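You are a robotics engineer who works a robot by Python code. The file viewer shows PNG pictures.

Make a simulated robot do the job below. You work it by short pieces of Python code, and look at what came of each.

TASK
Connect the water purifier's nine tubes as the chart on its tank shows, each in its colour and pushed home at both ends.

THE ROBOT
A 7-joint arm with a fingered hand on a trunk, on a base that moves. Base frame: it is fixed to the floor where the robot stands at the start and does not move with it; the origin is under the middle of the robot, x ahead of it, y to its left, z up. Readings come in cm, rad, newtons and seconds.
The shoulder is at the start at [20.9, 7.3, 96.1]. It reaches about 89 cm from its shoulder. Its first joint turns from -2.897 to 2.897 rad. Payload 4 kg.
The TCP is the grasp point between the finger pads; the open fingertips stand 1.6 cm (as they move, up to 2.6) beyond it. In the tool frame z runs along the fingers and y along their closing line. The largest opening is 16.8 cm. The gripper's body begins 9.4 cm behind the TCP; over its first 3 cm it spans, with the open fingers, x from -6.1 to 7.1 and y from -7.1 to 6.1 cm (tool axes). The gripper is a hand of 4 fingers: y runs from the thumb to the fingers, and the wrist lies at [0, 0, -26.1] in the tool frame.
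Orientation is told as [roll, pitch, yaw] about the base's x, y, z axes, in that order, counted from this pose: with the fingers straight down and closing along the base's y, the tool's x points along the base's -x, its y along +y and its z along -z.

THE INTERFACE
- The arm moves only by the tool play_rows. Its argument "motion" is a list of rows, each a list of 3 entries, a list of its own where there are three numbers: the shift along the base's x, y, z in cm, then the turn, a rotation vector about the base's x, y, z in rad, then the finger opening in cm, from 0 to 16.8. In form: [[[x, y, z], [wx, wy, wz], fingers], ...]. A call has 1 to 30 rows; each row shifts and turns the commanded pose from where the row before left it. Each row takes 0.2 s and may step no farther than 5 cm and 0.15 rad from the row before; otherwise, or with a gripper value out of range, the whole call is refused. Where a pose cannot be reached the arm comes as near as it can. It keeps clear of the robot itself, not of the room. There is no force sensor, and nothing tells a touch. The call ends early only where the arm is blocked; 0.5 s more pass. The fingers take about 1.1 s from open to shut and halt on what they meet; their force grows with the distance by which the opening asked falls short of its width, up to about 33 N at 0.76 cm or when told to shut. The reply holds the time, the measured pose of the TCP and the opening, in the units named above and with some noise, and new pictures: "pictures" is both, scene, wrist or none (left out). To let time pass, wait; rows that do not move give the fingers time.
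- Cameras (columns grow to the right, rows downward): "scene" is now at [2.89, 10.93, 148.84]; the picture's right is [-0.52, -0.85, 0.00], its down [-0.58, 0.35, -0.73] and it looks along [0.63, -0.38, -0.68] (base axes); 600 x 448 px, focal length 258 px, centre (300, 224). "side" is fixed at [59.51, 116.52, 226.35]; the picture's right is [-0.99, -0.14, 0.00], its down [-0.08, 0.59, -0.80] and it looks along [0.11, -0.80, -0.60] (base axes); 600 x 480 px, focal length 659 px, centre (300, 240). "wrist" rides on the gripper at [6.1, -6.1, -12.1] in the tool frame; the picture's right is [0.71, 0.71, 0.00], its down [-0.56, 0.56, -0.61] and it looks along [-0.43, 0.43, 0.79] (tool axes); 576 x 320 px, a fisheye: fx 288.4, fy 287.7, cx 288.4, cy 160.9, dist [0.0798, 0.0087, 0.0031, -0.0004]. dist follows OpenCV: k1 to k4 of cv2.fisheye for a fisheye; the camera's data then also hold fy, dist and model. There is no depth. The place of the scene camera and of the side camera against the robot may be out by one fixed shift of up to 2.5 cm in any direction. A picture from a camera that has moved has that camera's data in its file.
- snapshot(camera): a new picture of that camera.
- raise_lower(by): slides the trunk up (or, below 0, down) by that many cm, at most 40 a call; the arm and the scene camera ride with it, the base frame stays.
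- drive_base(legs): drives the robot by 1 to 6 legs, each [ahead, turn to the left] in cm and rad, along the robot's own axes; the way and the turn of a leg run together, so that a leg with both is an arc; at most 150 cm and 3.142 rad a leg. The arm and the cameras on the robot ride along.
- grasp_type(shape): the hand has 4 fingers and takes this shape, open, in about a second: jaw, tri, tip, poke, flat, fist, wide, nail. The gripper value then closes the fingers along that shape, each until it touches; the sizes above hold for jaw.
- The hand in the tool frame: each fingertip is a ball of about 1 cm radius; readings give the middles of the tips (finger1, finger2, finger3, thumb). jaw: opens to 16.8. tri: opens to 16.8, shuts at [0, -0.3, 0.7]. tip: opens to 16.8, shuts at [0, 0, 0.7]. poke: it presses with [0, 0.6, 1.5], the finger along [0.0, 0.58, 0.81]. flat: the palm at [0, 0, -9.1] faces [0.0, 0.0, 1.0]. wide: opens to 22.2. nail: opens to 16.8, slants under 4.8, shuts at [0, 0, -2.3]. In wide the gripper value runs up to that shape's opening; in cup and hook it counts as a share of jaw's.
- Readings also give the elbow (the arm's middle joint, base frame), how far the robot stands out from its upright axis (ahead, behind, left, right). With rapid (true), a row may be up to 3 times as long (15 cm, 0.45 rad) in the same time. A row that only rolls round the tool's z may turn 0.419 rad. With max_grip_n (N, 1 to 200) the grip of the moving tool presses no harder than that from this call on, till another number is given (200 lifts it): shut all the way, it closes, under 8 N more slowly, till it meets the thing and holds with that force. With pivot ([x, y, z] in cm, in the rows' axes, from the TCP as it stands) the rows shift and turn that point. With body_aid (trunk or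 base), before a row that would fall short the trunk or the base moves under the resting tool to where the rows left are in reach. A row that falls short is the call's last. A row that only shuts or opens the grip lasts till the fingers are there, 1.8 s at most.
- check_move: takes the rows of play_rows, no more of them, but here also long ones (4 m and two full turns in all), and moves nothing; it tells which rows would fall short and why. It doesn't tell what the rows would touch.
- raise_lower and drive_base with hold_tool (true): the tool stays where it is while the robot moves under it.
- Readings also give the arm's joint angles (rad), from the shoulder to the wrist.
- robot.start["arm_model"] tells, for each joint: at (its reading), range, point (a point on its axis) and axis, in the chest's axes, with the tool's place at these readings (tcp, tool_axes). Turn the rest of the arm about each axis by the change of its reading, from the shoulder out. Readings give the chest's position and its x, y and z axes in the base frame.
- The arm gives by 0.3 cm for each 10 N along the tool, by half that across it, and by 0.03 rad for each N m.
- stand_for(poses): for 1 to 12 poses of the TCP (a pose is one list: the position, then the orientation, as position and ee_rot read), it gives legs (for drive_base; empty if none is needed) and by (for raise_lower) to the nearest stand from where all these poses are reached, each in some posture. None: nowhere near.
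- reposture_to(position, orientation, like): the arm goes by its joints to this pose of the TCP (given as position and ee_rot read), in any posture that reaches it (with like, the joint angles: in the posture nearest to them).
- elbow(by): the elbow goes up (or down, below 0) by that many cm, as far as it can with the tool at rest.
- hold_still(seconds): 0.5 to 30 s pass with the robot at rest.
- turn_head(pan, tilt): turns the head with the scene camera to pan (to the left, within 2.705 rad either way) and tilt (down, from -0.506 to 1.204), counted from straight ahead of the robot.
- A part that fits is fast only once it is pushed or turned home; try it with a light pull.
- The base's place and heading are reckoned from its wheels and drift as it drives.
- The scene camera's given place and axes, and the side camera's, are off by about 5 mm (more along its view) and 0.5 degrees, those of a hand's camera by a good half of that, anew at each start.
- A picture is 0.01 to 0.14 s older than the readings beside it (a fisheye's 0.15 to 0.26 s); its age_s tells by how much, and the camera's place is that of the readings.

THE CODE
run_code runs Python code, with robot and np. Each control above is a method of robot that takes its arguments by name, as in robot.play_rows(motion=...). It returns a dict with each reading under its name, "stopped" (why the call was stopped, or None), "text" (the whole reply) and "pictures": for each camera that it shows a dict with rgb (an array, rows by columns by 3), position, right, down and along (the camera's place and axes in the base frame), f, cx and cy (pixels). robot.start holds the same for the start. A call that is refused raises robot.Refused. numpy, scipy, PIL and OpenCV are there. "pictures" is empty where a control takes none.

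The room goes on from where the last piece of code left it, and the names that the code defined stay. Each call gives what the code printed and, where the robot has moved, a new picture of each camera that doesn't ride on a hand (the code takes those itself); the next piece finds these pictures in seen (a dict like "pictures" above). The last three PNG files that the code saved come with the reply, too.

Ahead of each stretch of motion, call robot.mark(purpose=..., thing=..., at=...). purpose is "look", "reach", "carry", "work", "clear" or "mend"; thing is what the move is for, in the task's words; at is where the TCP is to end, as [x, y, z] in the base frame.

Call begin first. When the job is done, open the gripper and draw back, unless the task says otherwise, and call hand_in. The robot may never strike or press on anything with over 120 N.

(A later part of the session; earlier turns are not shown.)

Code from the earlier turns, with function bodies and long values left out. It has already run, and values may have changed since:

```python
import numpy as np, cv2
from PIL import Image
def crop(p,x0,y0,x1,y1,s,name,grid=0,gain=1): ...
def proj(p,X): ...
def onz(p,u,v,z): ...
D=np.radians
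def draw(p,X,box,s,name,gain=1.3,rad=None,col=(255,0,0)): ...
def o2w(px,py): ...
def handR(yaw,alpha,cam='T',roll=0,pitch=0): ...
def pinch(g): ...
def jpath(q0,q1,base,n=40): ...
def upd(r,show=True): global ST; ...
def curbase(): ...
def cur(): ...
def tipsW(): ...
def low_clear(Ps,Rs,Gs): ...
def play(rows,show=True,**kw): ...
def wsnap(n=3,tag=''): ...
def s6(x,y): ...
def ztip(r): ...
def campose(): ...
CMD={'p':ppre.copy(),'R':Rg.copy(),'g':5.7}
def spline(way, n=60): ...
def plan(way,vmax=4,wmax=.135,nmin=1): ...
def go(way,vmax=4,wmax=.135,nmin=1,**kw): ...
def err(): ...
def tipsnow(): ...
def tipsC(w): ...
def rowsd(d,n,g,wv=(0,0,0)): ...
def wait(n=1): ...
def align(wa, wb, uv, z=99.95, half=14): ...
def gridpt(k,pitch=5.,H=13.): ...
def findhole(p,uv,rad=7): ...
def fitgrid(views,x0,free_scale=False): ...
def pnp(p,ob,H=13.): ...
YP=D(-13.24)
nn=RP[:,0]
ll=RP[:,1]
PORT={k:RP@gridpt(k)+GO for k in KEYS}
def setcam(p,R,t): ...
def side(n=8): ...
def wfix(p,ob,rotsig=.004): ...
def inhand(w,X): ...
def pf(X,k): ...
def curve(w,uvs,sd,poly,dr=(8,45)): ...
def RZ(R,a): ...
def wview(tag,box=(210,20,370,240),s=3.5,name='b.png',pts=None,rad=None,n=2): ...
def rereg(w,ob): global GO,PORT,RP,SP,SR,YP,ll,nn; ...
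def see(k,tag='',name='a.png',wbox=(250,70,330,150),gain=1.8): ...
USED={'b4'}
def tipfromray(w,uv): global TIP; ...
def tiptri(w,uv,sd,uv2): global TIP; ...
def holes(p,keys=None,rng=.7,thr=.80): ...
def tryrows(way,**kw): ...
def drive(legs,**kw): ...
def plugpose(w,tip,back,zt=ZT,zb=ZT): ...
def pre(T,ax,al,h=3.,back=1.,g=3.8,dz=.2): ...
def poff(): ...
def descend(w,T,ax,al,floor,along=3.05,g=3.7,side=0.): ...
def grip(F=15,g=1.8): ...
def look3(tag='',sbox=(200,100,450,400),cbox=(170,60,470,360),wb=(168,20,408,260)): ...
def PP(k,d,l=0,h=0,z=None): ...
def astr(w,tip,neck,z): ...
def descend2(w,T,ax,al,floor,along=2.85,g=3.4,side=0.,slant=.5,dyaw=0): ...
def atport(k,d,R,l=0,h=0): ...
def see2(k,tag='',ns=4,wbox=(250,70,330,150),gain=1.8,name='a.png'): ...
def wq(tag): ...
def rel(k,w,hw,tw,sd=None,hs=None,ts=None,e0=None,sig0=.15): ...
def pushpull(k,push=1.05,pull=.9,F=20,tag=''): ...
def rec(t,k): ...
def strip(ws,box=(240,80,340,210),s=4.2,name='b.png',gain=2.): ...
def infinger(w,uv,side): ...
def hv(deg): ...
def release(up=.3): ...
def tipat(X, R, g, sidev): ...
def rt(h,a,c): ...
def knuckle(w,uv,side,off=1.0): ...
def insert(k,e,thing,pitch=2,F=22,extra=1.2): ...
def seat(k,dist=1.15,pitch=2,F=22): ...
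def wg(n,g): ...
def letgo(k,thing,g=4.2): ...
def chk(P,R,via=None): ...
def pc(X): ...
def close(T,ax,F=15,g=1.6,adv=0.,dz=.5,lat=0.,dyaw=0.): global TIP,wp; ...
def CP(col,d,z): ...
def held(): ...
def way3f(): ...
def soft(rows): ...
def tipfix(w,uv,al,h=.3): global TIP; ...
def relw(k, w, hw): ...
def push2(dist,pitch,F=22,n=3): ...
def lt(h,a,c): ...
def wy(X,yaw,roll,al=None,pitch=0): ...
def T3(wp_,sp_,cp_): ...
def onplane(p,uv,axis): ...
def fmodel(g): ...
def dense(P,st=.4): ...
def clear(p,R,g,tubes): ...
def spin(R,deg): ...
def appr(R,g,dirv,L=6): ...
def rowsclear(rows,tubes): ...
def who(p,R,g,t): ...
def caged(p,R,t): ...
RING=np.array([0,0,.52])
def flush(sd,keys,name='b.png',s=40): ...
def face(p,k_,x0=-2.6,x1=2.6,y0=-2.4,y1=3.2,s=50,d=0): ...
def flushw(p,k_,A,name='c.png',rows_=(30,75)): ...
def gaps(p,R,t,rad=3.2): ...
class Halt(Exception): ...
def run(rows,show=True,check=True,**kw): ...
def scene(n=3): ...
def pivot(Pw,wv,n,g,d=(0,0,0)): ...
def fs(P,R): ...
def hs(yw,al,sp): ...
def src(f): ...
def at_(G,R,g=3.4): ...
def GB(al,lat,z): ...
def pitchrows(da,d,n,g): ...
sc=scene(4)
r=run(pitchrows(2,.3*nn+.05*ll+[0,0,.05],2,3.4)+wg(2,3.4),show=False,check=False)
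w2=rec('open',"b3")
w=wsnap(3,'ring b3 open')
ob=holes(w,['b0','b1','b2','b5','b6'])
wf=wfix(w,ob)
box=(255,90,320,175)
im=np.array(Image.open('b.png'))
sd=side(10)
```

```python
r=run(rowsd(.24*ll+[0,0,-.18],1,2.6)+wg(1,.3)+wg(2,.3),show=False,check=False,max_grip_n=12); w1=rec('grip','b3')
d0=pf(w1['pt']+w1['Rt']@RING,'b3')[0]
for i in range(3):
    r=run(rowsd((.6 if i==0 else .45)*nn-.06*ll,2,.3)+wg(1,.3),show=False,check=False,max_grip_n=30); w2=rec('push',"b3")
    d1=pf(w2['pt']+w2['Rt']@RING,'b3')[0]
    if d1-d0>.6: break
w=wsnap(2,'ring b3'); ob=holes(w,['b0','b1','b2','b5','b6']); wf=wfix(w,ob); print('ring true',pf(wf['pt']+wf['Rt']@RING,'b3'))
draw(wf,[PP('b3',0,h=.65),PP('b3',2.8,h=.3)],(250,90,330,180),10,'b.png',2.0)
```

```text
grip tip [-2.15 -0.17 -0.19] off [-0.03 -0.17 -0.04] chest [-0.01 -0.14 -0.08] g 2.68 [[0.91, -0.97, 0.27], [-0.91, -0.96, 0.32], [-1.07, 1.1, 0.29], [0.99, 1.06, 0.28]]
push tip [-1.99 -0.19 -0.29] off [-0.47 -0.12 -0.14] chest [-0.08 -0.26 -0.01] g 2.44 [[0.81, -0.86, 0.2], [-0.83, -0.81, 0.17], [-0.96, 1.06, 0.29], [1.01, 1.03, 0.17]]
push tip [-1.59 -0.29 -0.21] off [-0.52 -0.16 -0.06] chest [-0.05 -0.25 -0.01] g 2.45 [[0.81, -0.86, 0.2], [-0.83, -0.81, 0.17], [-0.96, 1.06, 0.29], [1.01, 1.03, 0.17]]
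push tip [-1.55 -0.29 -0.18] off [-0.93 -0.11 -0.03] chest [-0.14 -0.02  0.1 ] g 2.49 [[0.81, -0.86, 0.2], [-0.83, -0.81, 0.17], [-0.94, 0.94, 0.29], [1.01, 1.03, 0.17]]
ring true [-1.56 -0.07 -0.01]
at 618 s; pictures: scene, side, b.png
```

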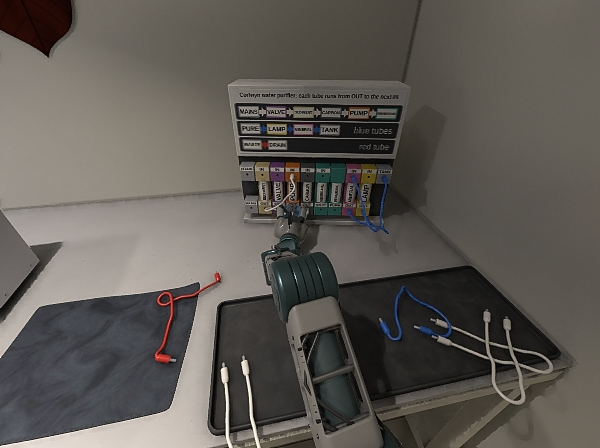

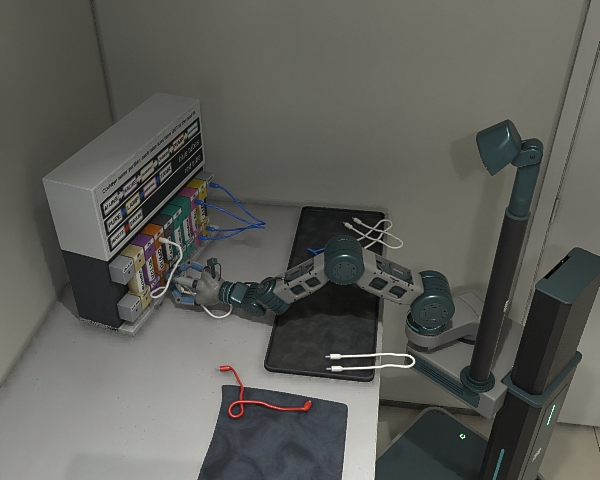

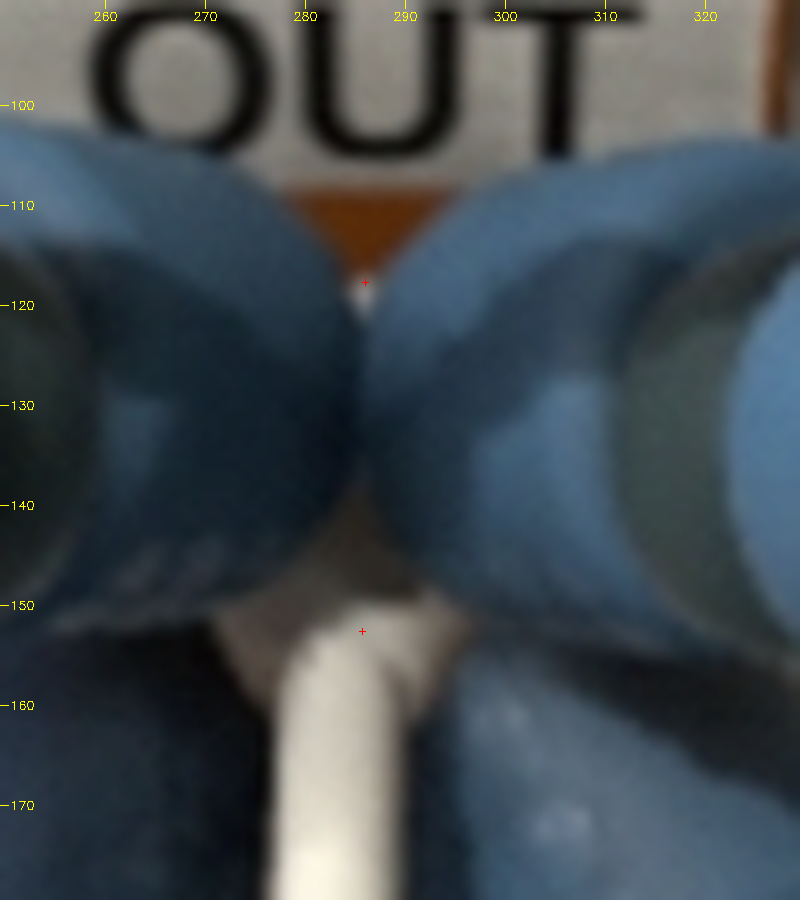

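```python
r=run(rowsd(-1.2*nn,3,.3)+wg(1,.3),show=False,check=False,max_grip_n=20); w2=rec('pull',"b3")
USED.add('b3')
robot.mark(purpose='clear',thing='white tube, plug in PUMP OUT',at=[float(x) for x in CP(4.1,12,107)])
r=run(rowsd(.25*nn,1,3.4)+wg(1,3.4),show=False,check=False); print(r['gripper_width'])
way=[(CP(3.03,5.5,106.5),handR(YP,D(8)),3.4),(CP(3.1,9.5,109.3),handR(YP,D(28)),3.4),(CP(3.7,12,110),handR(YP,D(38)),3.4),(CP(4.1,12,107.5),handR(YP,D(40)),3.4)]
r=go(way,vmax=2,wmax=.12)
w=wview('after b3',box=(120,0,460,240),s=3,name='b.png')
sd=side(10); crop(sd,140,225,260,330,8,'c.png',grid=10,gain=1.3); flush(sd,['b3','b4','t3'],'a.png')
```

```text
pull tip [-1.78 -0.28 -0.17] off [ 0.04 -0.09 -0.02] chest [ 0.09 -0.07  0.13] g 2.4 [[0.87, -0.98, 0.33], [-0.85, -0.88, 0.32], [-0.97, 0.97, 0.19], [1.07, 1.05, 0.27]]
3.47
t 623.2 p [100.66, -22.87, 107.43] e [-0.694, 0.57, 1.908] g 3.4 q [-1.178, 0.543, 0.377, 1.632, 0.183, 0.274, 2.456] chest [22.0, -21.48, 110.08]
at 623 s; pictures: scene, side, b.png, c.png, a.png
```

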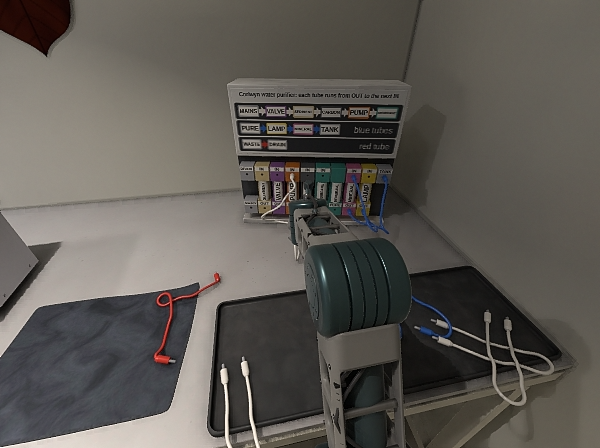

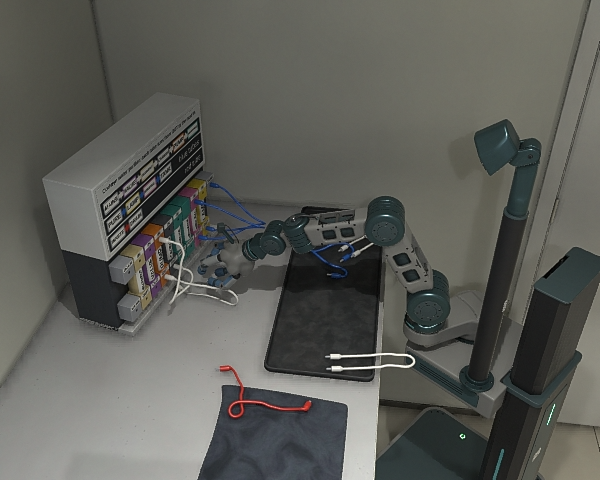

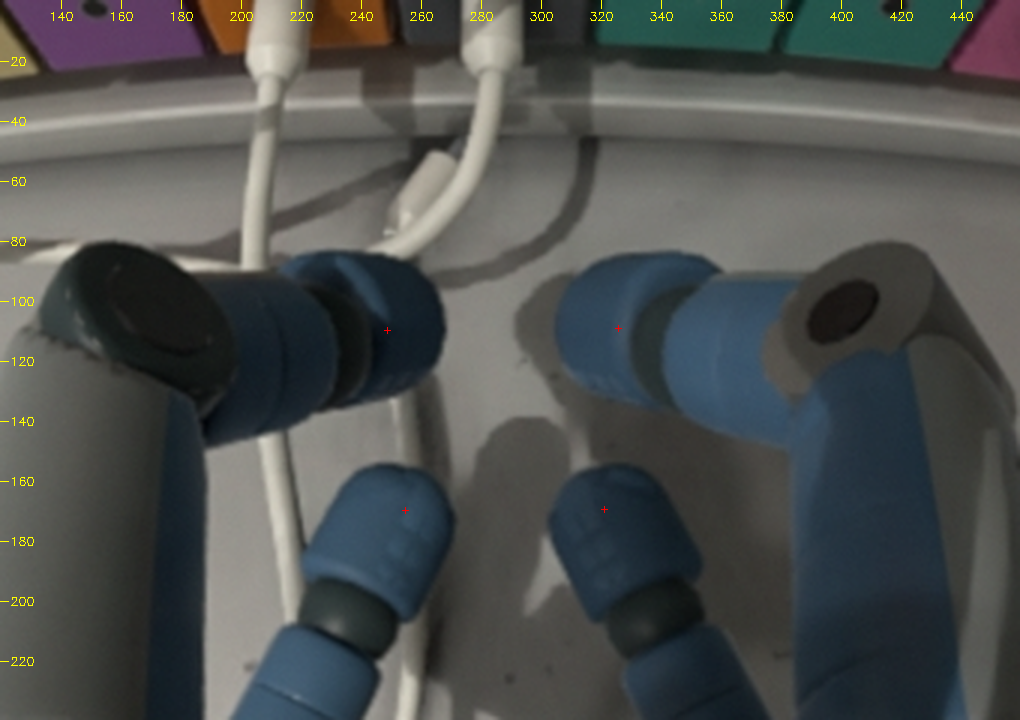

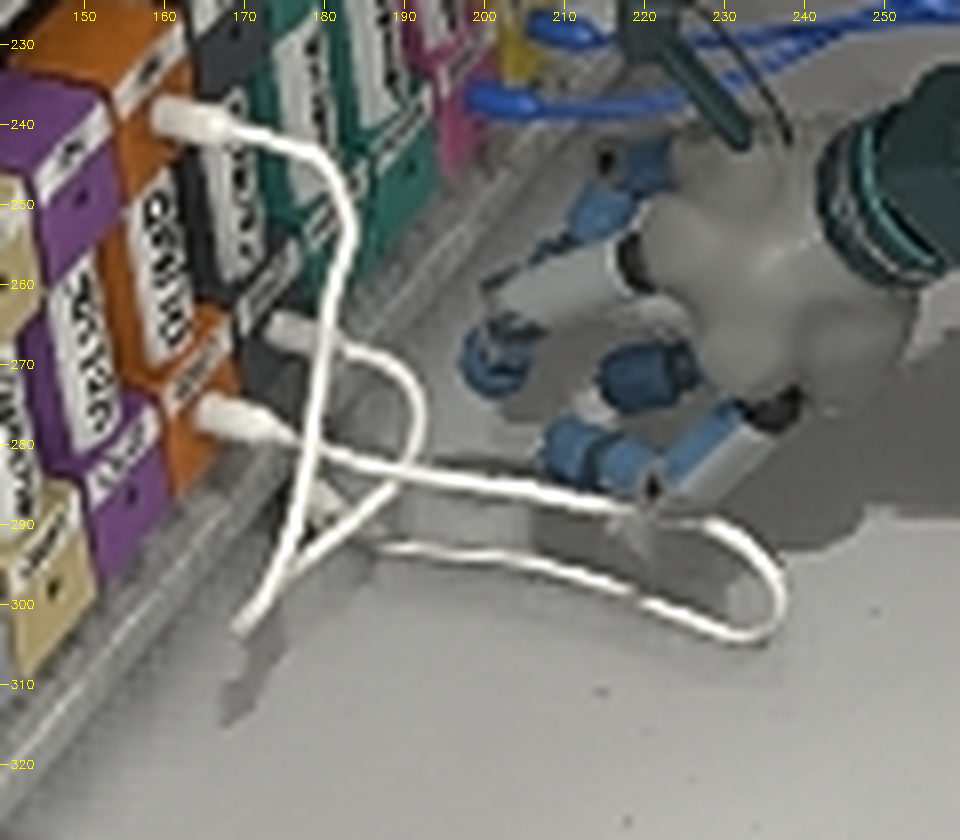

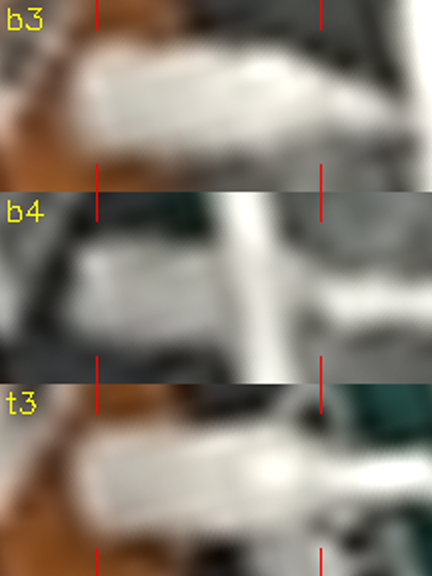

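```python
crop(w,190,0,330,120,7,'b.png',grid=10,gain=1.7)
LB=curve(w,[(209,28),(206,60),(204,86),(211,146),(216,180),(219,204)],sd,[(174,278),(182,281),(190,283),(205,285.5),(220,288.5),(229,290.5)],dr=(8,35)); print('legB',pc(LB))
LA=curve(w,[(253,134),(255,150),(256,210),(255,236)],sd,[(186,293),(195,293.5),(205,294.5),(215,298),(226,302.5),(233,304)],dr=(8,35)); print('legA',pc(LA))
print('legA side',pc(np.array([onz(sd,u,v,99.45) for u,v in [(187,293),(195,293.5),(205,294.5),(215,298),(226,302.5)]])))
LW=curve(w,[(284,24),(281,45),(272,65),(255,80),(180,86),(135,85)],sd,[(182,268),(189,270.5),(192,276),(190,284),(184,290),(176,296),(170,302)],dr=(8,35)); print('Wd low',pc(LW))
print('A',pc(np.array([onz(w,267,52,99.75),onz(w,252,77,99.75)])))
```

```text
legB [[  3.    2.9 105.8]
 [  3.    5.4 105.5]
 [  3.1   7.3 105.5]
 [  3.2  11.2 105.3]
 [  3.3  13.2 105.1]
 [  3.3  14.6 105. ]]
legA [[ 3.6  8.7 99.7]
 [ 3.6 10.1 99.8]
 [ 3.6 14.8 99.2]
 [ 3.6 16.8 99. ]]
legA side [[ 3.4  5.  99.5]
 [ 3.6  7.3 99.4]
 [ 3.7 10.2 99.4]
 [ 3.6 13.5 99.4]
 [ 3.5 17.3 99.4]]
Wd low [[  4.1   2.5 105.5]
 [  4.    4.3 105.5]
 [  3.8  -0.9  94.2]
 [  3.6   4.1 100.1]
 [  3.    8.8 108.6]
 [  2.    6.7 105.2]]
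A [[ 3.7  1.1 99.8]
 [ 3.5  3.6 99.8]]
at 623 s; pictures: b.png
```

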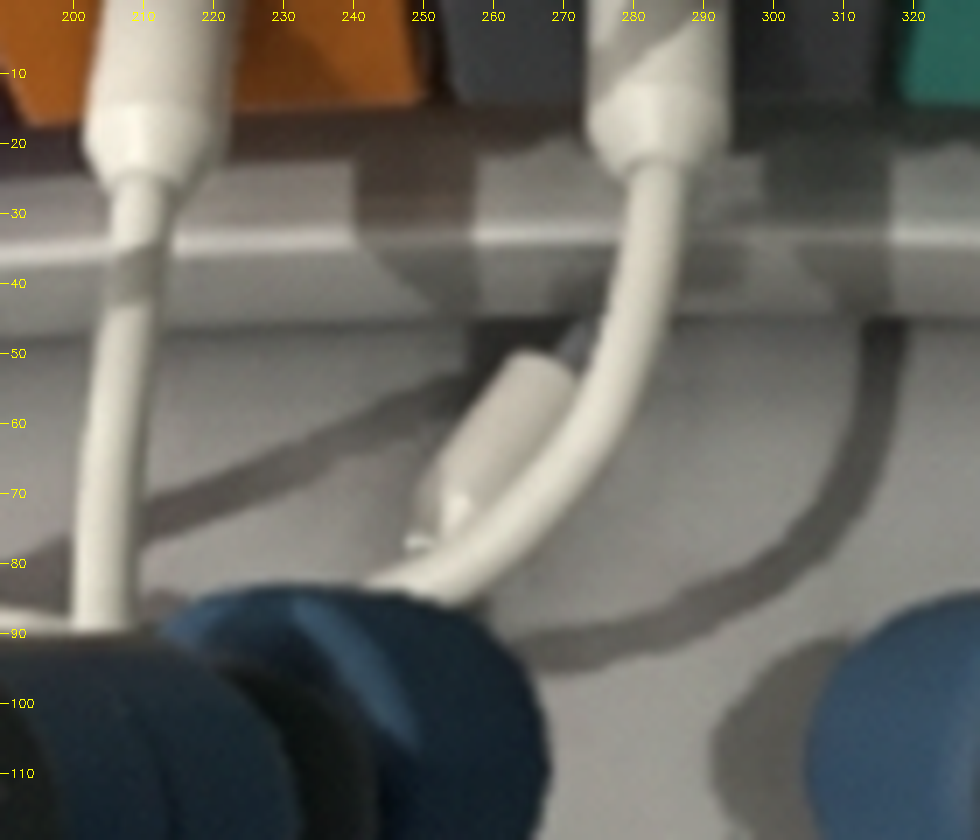

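```python
R1=handR(YP+D(8),D(40))
def atp(G,R,g): return np.array(G)-R@pinch(g)
robot.mark(purpose='reach',thing='white tube, loose end',at=[float(x) for x in atp(CP(3.62,9.8,100.1),R1,2.8)])
way=[(atp(CP(4.4,12,103.2),R1,2.8),R1,2.8),(atp(CP(4.15,10.5,101.4),R1,2.8),R1,2.8),(atp(CP(3.6,10,101.1),R1,2.8),R1,2.8)]
r=run(wg(1,2.8)[:0]+[[d,wv,2.8] for d,wv,g in plan(way,vmax=1.5,wmax=.1)]+wg(1,2.8))
w=wview('over legA',box=(170,20,400,260),s=4,name='b.png'); print(pc(tipsC(w)))
sd=side(6); crop(sd,140,225,260,330,8,'c.png',grid=10,gain=1.3)
```

```text
t 624.8 p [103.94, -21.05, 102.73] e [-0.69, 0.572, 2.046] g 2.8 q [-1.117, 0.499, 0.513, 1.593, 0.063, 0.169, 2.393] chest [22.0, -21.47, 110.08]  
[[  3.9   7.7 103.6]
 [  4.    9.8 101.2]
 [  3.3  10.1 101.1]
 [  3.3   8.  103.5]]
at 625 s; pictures: scene, side, b.png, c.png
```

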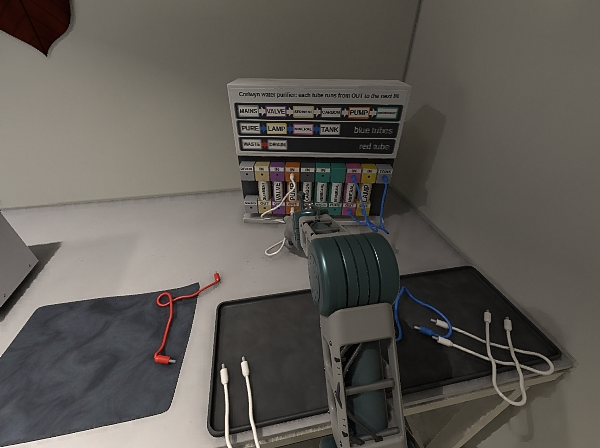

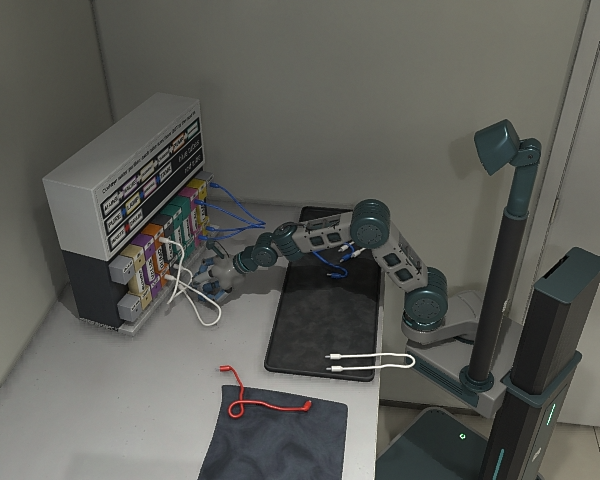

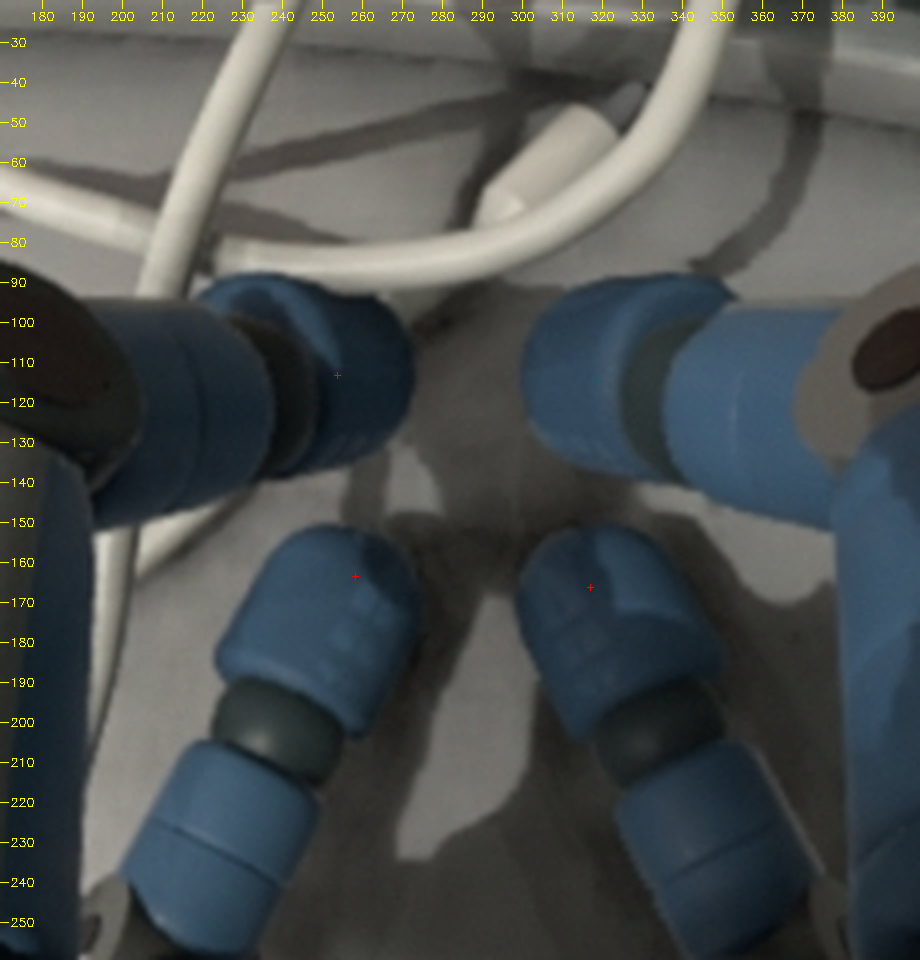

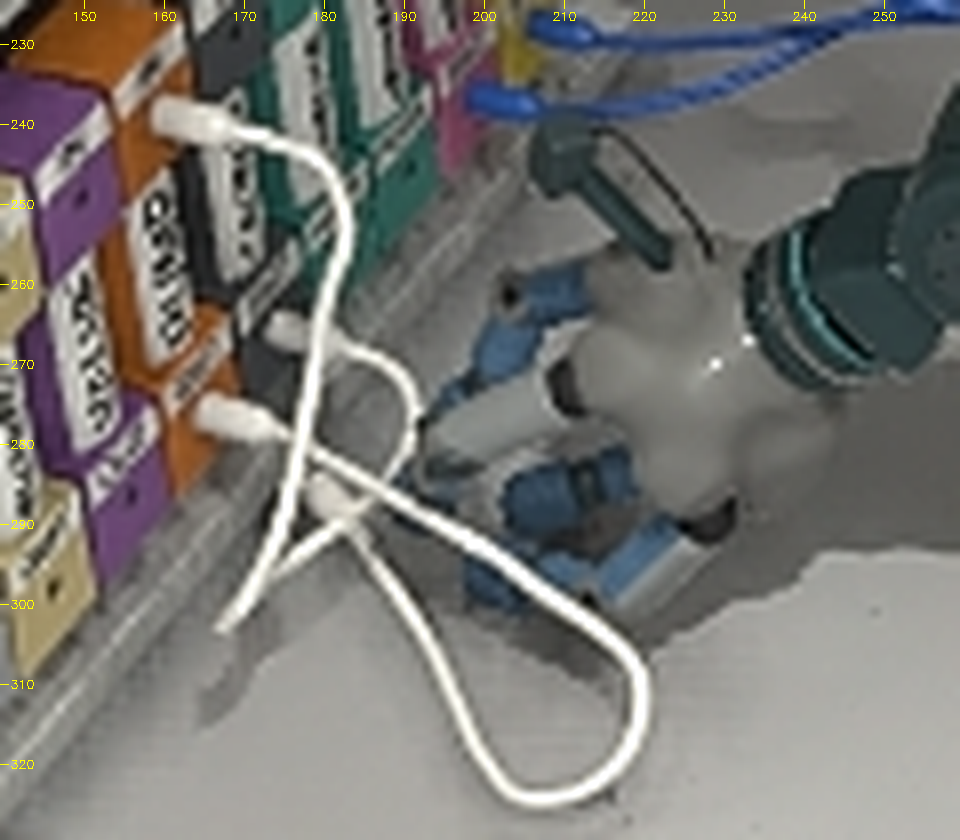

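```python
Nk=onz(w,291,75,99.72); L1=onz(w,228,146,99.45); L2=onz(w,205,162,99.45); print(pc(np.array([Nk,L1,L2])),pc(np.array([onz(sd,u,v,99.5) for u,v in [(183,290),(187,296),(192,304),(198,317)]])))
dl=(onz(sd,190,300.5,99.5)-onz(sd,183,290,99.5)); dl/=np.linalg.norm(dl); print(np.degrees(np.arctan2(-dl[1],-dl[0])))
G=Nk+2.2*dl; G[2]=100.75; print(pc(G))
R1=handR(YP-D(3),D(40))
way=[(atp((G+CP(3.6,10,101))/2+[0,0,0.1],R1,2.8),R1,2.8),(atp(G,R1,2.8),R1,2.8)]
r=run([[d,wv,2.8] for d,wv,g in plan(way,vmax=1.2,wmax=.1)]+wg(1,2.8))
w=wview('over legA',box=(190,40,380,240),s=5,name='b.png'); print(pc(tipsC(w)))
sd=side(6); crop(sd,140,225,260,330,8,'c.png',grid=10,gain=1.3)
```

```text
[[ 3.5  3.6 99.7]
 [ 2.9  9.  99.4]
 [ 2.6 10.2 99.4]] [[ 3.6  3.3 99.5]
 [ 3.2  5.7 99.5]
 [ 2.7  8.6 99.5]
 [ 1.9 12.7 99.5]]
-52.56291076864199
[[  3.2   5.3 100.8]]
t 627.2 p [108.65, -19.99, 102.33] e [-0.7, 0.574, 1.854] g 2.97 q [-1.119, 0.367, 0.752, 1.222, 0.321, 0.319, 2.517] chest [21.93, -21.43, 110.08]  
[[  3.5   3.7 103.1]
 [  3.5   5.7 100.7]
 [  2.9   5.3 100.7]
 [  2.9   3.3 103.3]]
at 627 s; pictures: scene, side, b.png, c.png
```

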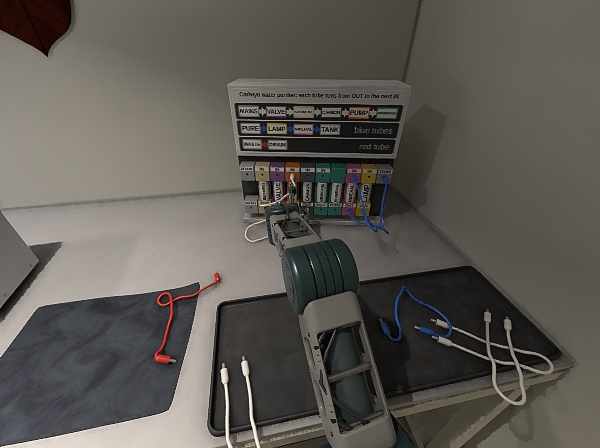

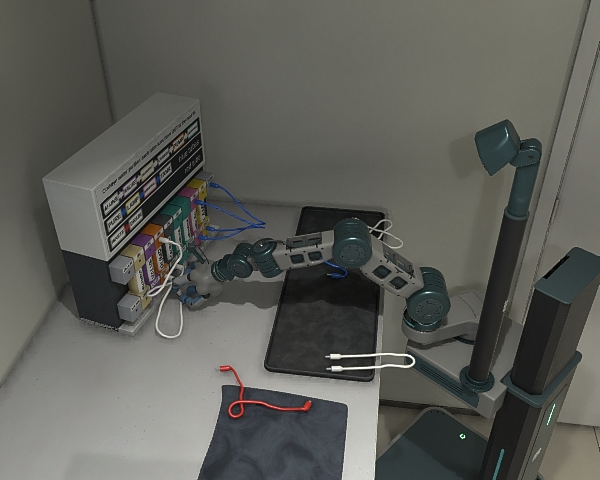

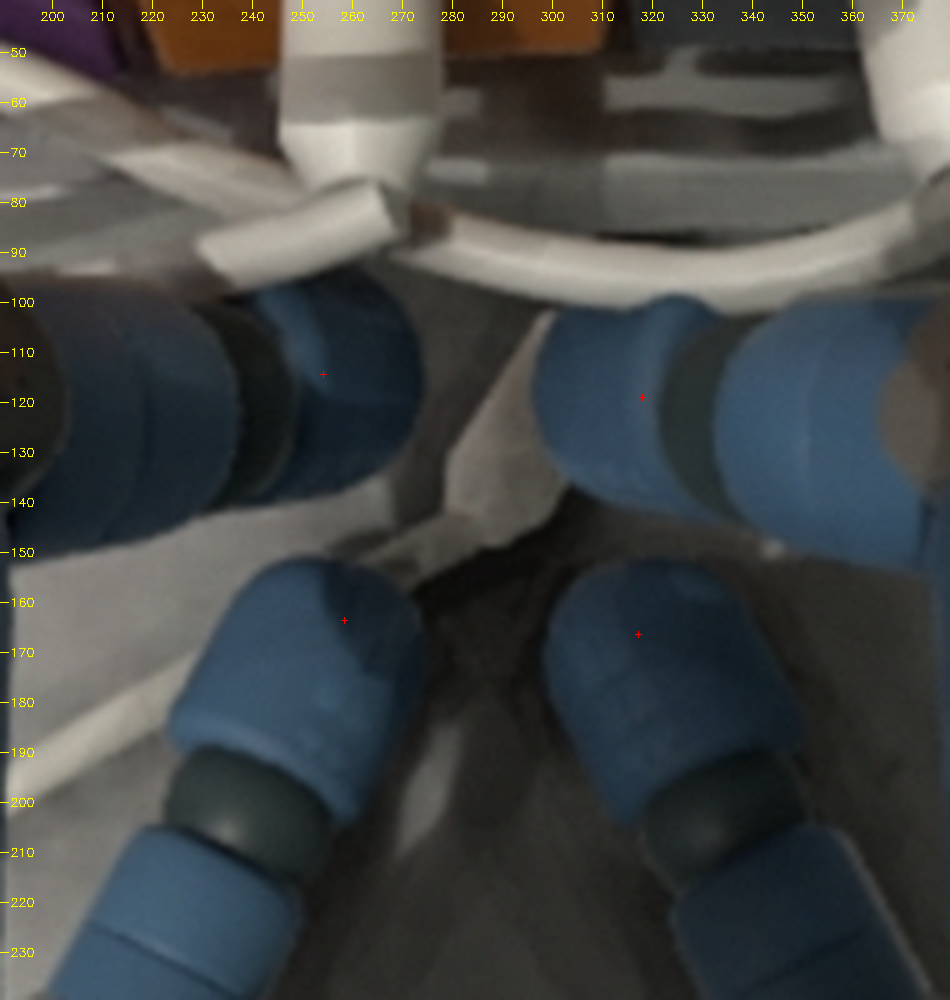

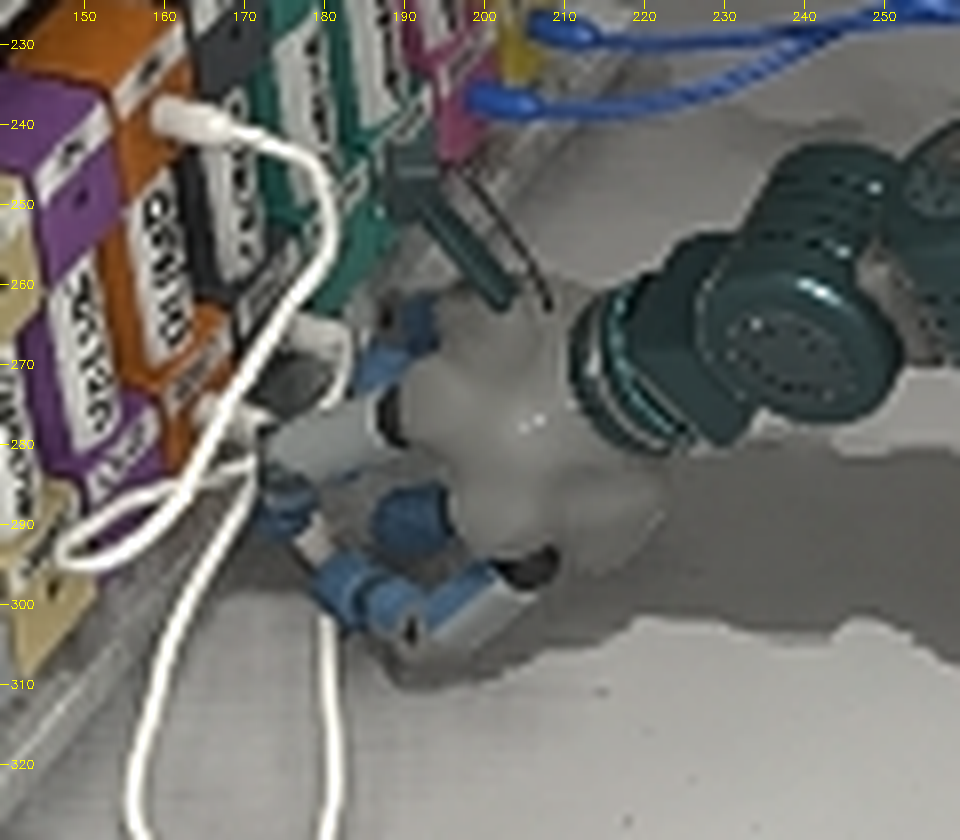

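```python
tp=tipsC(w); print([pf(x,'b3').round(2).tolist() for x in tp],w['pt']-CMD['p'])
for nm,uv,z in [('neck',(283,145),99.75),('t1',(266,153),99.65),('t2',(222,178),99.45),('t3',(195,194),99.45),('front',(305,108),99.75)]: print(nm,pf(onz(w,*uv,z),'b3').round(2))
```

```text
[[-3.69, -2.66, -2.97], [-5.66, -2.71, -5.33], [-5.32, 0.62, -5.34], [-3.34, 0.52, -2.8]] [-0.16  0.25 -0.11]
neck [-4.04 -0.83 -6.3 ]
t1 [-4.46  0.23 -6.4 ]
t2 [-5.85  3.   -6.6 ]
t3 [-6.77  4.72 -6.6 ]
front [-1.68 -2.33 -6.3 ]
at 627 s; pictures: none, as the robot has not moved
```

```python
robot.mark(purpose='work',thing='white tube, loose end (draw it away from the plinth)',at=[float(x) for x in CMD['p']-6*nn-6*ll])
g=2.8
r=run(rowsd(.4*nn+[0,0,.05],1,g)+rowsd([0,0,-.3],1,g)+wg(1,g),show=False,check=False); w1=wq('press'); print(w1['pt']-CMD['p'],tipsC(w1)[:,2].round(2))
p0=CMD['p'].copy()
r=go([(p0-2.2*nn-.3*ll,CMD['R'],g),(p0-4.5*nn-2.5*ll,CMD['R'],g),(p0-6.3*nn-6*ll,CMD['R'],g)],vmax=1.2)
w=wview('dragged',box=(170,20,400,260),s=4,name='b.png'); print(pc(tipsC(w)))
sd=side(6); crop(sd,140,235,260,350,8,'c.png',grid=10,gain=1.3)
```

```text
[-0.16  0.5  -0.02] [103.03 100.55 100.55 103.1 ]
t 630.6 p [101.74, -24.77, 102.17] e [-0.7, 0.574, 1.853] g 2.8 q [-1.15, 0.524, 0.485, 1.669, 0.211, 0.131, 2.506] chest [21.99, -21.47, 110.08]  
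[[  4.8   9.  103. ]
 [  4.8  11.2 100.5]
 [  4.1  10.8 100.5]
 [  4.1   8.8 103. ]]
at 631 s; pictures: scene, side, b.png, c.png
```

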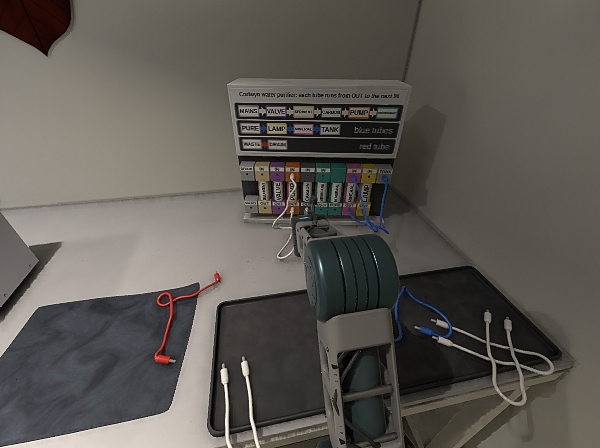

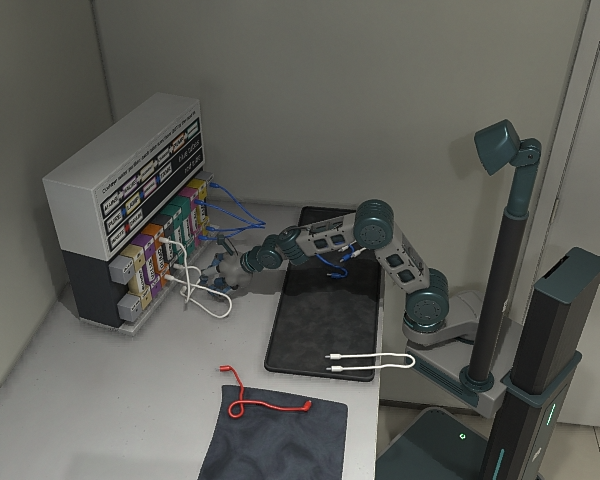

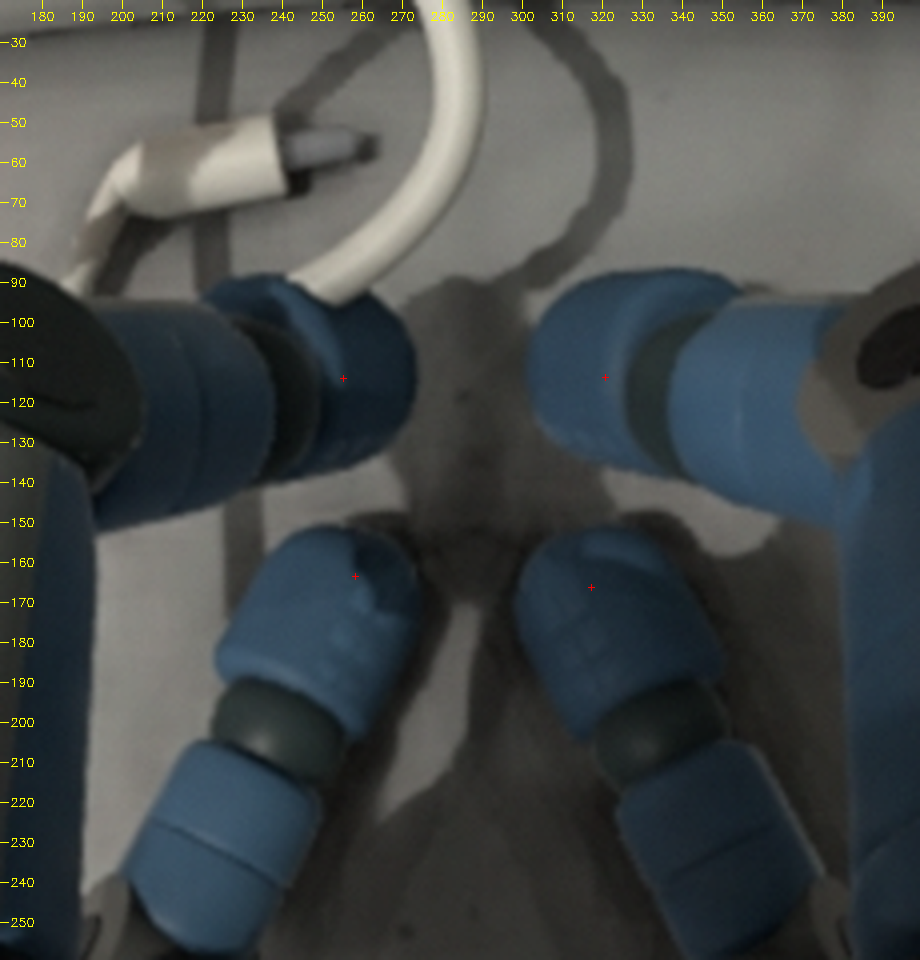

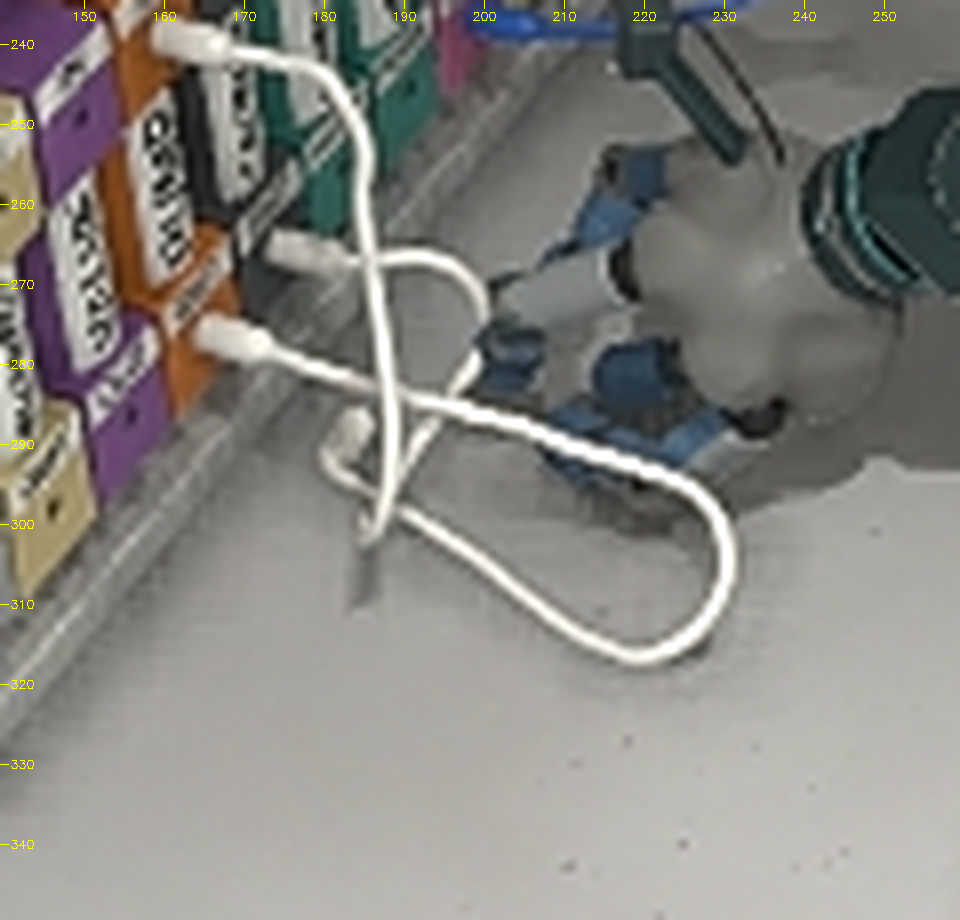

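```python
Ta=onz(w,259,55.5,99.75); Na=onz(w,199,66,99.75); Fa=onz(w,240,58.5,99.75)
print(pf(Ta,'b3').round(2),pf(Fa,'b3').round(2),pf(Na,'b3').round(2),w['pt']-CMD['p'])
def sleeve(k): return dense([PP(k,0),PP(k,2.4)],.2)
SL={k:sleeve(k) for k in ['b3','b4']}; NK={k+'n':dense([PP(k,2.4),PP(k,3.1)],.2) for k in ['b3','b4']}
for al in (26,30,34):
  for yw in (0,12):
    for d in (3.5,4.0):
        R=handR(YP+D(yw),D(al)); G=PP('b3',d,l=-2.1,z=101.35); p=G-R@pinch(1.0); print(al,yw,d,clear(p,R,1.0,{**SL,**NK}))
```

```text
[-3.28 -5.71 -6.3 ] [-3.41 -4.43 -6.3 ] [-3.73 -1.61 -6.3 ] [ 0.15 -0.03 -0.06]
26 0 3.5 {'b3': 0.8, 'b4': 1.0, 'b3n': 0.3, 'b4n': 0.4, 'tab': 1.1, 'face': 1.6}
26 0 4.0 {'b3': 1.2, 'b4': 1.4, 'b3n': 0.6, 'b4n': 0.9, 'tab': 1.1, 'face': 2.1}
26 12 3.5 {'b3': 1.1, 'b4': 0.6, 'b3n': 0.6, 'b4n': -0.0, 'tab': 1.1, 'face': 1.4}
26 12 4.0 {'b3': 1.5, 'b4': 1.0, 'b3n': 1.0, 'b4n': 0.4, 'tab': 1.1, 'face': 1.9}
30 0 3.5 {'b3': 0.6, 'b4': 0.8, 'b3n': -0.0, 'b4n': 0.2, 'tab': 1.2, 'face': 1.5}
30 0 4.0 {'b3': 1.0, 'b4': 1.2, 'b3n': 0.4, 'b4n': 0.6, 'tab': 1.2, 'face': 2.0}
30 12 3.5 {'b3': 0.9, 'b4': 0.3, 'b3n': 0.4, 'b4n': -0.3, 'tab': 1.2, 'face': 1.3}
30 12 4.0 {'b3': 1.3, 'b4': 0.8, 'b3n': 0.7, 'b4n': 0.2, 'tab': 1.2, 'face': 1.8}
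34 0 3.5 {'b3': 0.3, 'b4': 0.5, 'b3n': -0.3, 'b4n': -0.1, 'tab': 1.2, 'face': 1.4}
34 0 4.0 {'b3': 0.8, 'b4': 1.0, 'b3n': 0.2, 'b4n': 0.3, 'tab': 1.2, 'face': 1.9}
34 12 3.5 {'b3': 0.7, 'b4': 0.1, 'b3n': 0.1, 'b4n': -0.6, 'tab': 1.2, 'face': 1.2}
34 12 4.0 {'b3': 1.1, 'b4': 0.5, 'b3n': 0.5, 'b4n': -0.1, 'tab': 1.2, 'face': 1.7}
at 631 s; pictures: none, as the robot has not moved
```

```python
Rp=handR(YP-D(2),D(27)); g=1.0
robot.mark(purpose='reach',thing='white tube, loose plug',at=[float(x) for x in atp(PP('b3',3.85,l=-3.2,z=101.4),Rp,g)])
r=run(wg(1,g),show=False,check=False)
way=[(atp(PP('b3',8,l=-5.2,z=100.7),handR(YP-D(2),D(32)),g),handR(YP-D(2),D(32)),g),(atp(PP('b3',5.9,l=-3.8,z=101.3),Rp,g),Rp,g),(atp(PP('b3',3.9,l=-3.3,z=101.8),Rp,g),Rp,g)]
r=go(way,vmax=1.2,wmax=.08)
w=wview('over A',box=(190,40,380,240),s=5,name='b.png'); print([pf(x,'b3').round(2).tolist() for x in tipsC(w)],w['pt']-CMD['p'])
sd=side(6); crop(sd,140,235,260,350,8,'c.png',grid=10,gain=1.3)
```

```text
t 633.8 p [108.79, -22.51, 102.93] e [-0.942, 0.683, 1.729] g 1.03 q [-1.15, 0.449, 0.7, 1.471, 0.295, -0.099, 2.539] chest [21.96, -21.45, 110.08]  
[[-3.0, -4.43, -2.61], [-4.13, -4.53, -4.45], [-3.93, -2.37, -4.37], [-3.09, -2.54, -2.69]] [-0.06 -0.12 -0.15]
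at 634 s; pictures: scene, side, b.png, c.png
```

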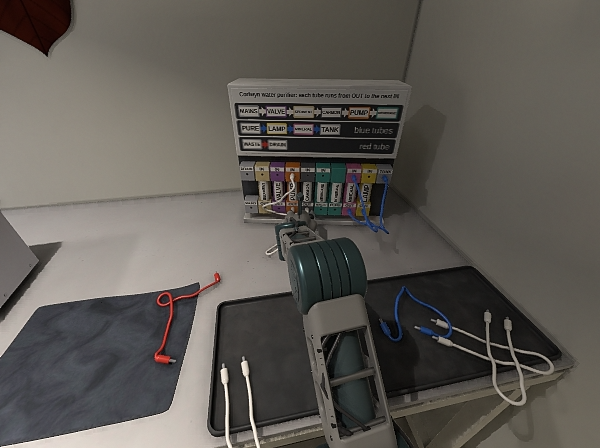

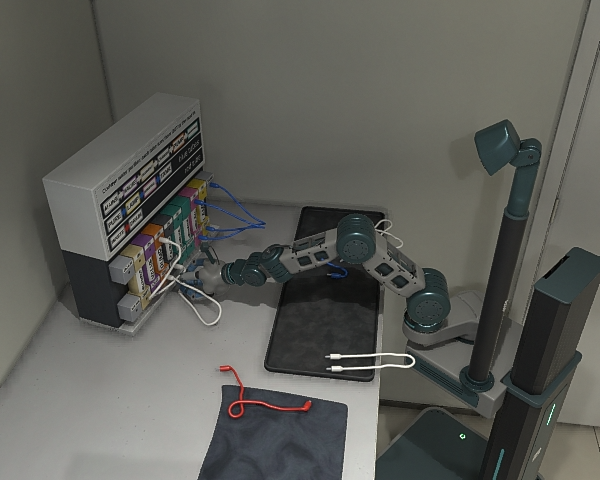

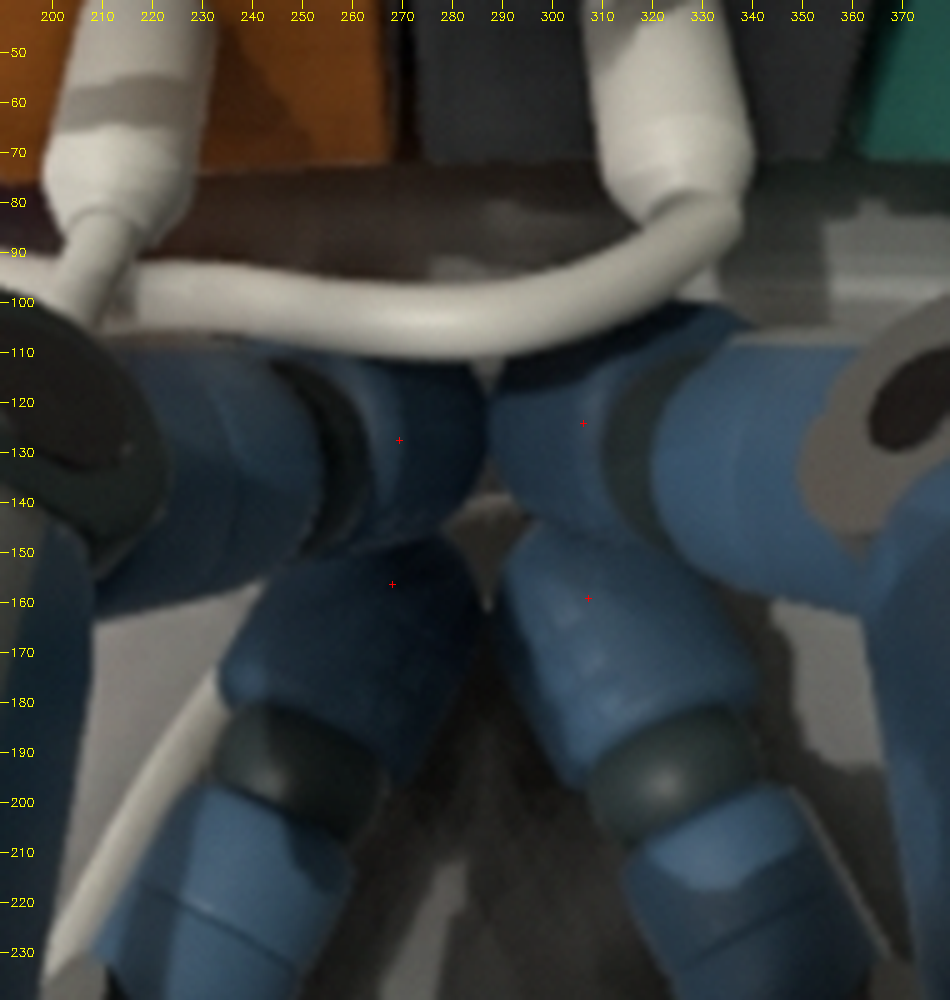

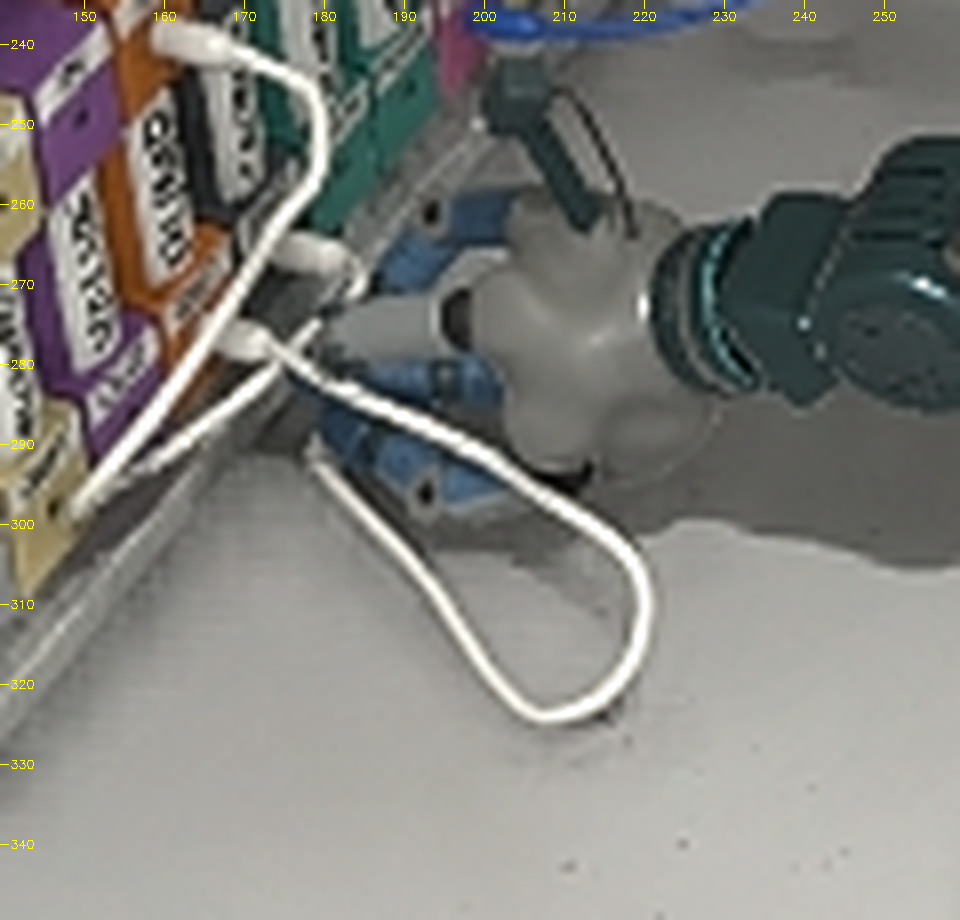

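```python
w=wview('a0',box=(130,0,450,320),s=2.5,name='a.png')
sd=side(8); print(proj(sd,PP('b3',5,0,z=100)))
u,v=proj(sd,PP('b3',5,0,z=100)).ravel()[:2]
crop(sd,int(u-90),int(v-90),int(u+110),int(v+70),5,'b.png',grid=20,gain=1.2)
sc=scene(6); u,v=proj(sc,PP('b3',5,0,z=100)).ravel()[:2]
crop(sc,int(u-130),int(v-70),int(u+90),int(v+110),4.5,'c.png',grid=20,gain=1.2)
print(pc(tipsC(w)), [pf(x,'b3').round(2) for x in tipsC(w)])
```

```text
[183.06 296.15]
[[  3.9   3.  103.4]
 [  3.9   4.1 101.6]
 [  3.5   3.9 101.7]
 [  3.5   3.1 103.4]] [array([-3.  , -4.43, -2.61]), array([-4.13, -4.53, -4.45]), array([-3.93, -2.37, -4.37]), array([-3.09, -2.54, -2.69])]
at 634 s; pictures: a.png, b.png, c.png
```

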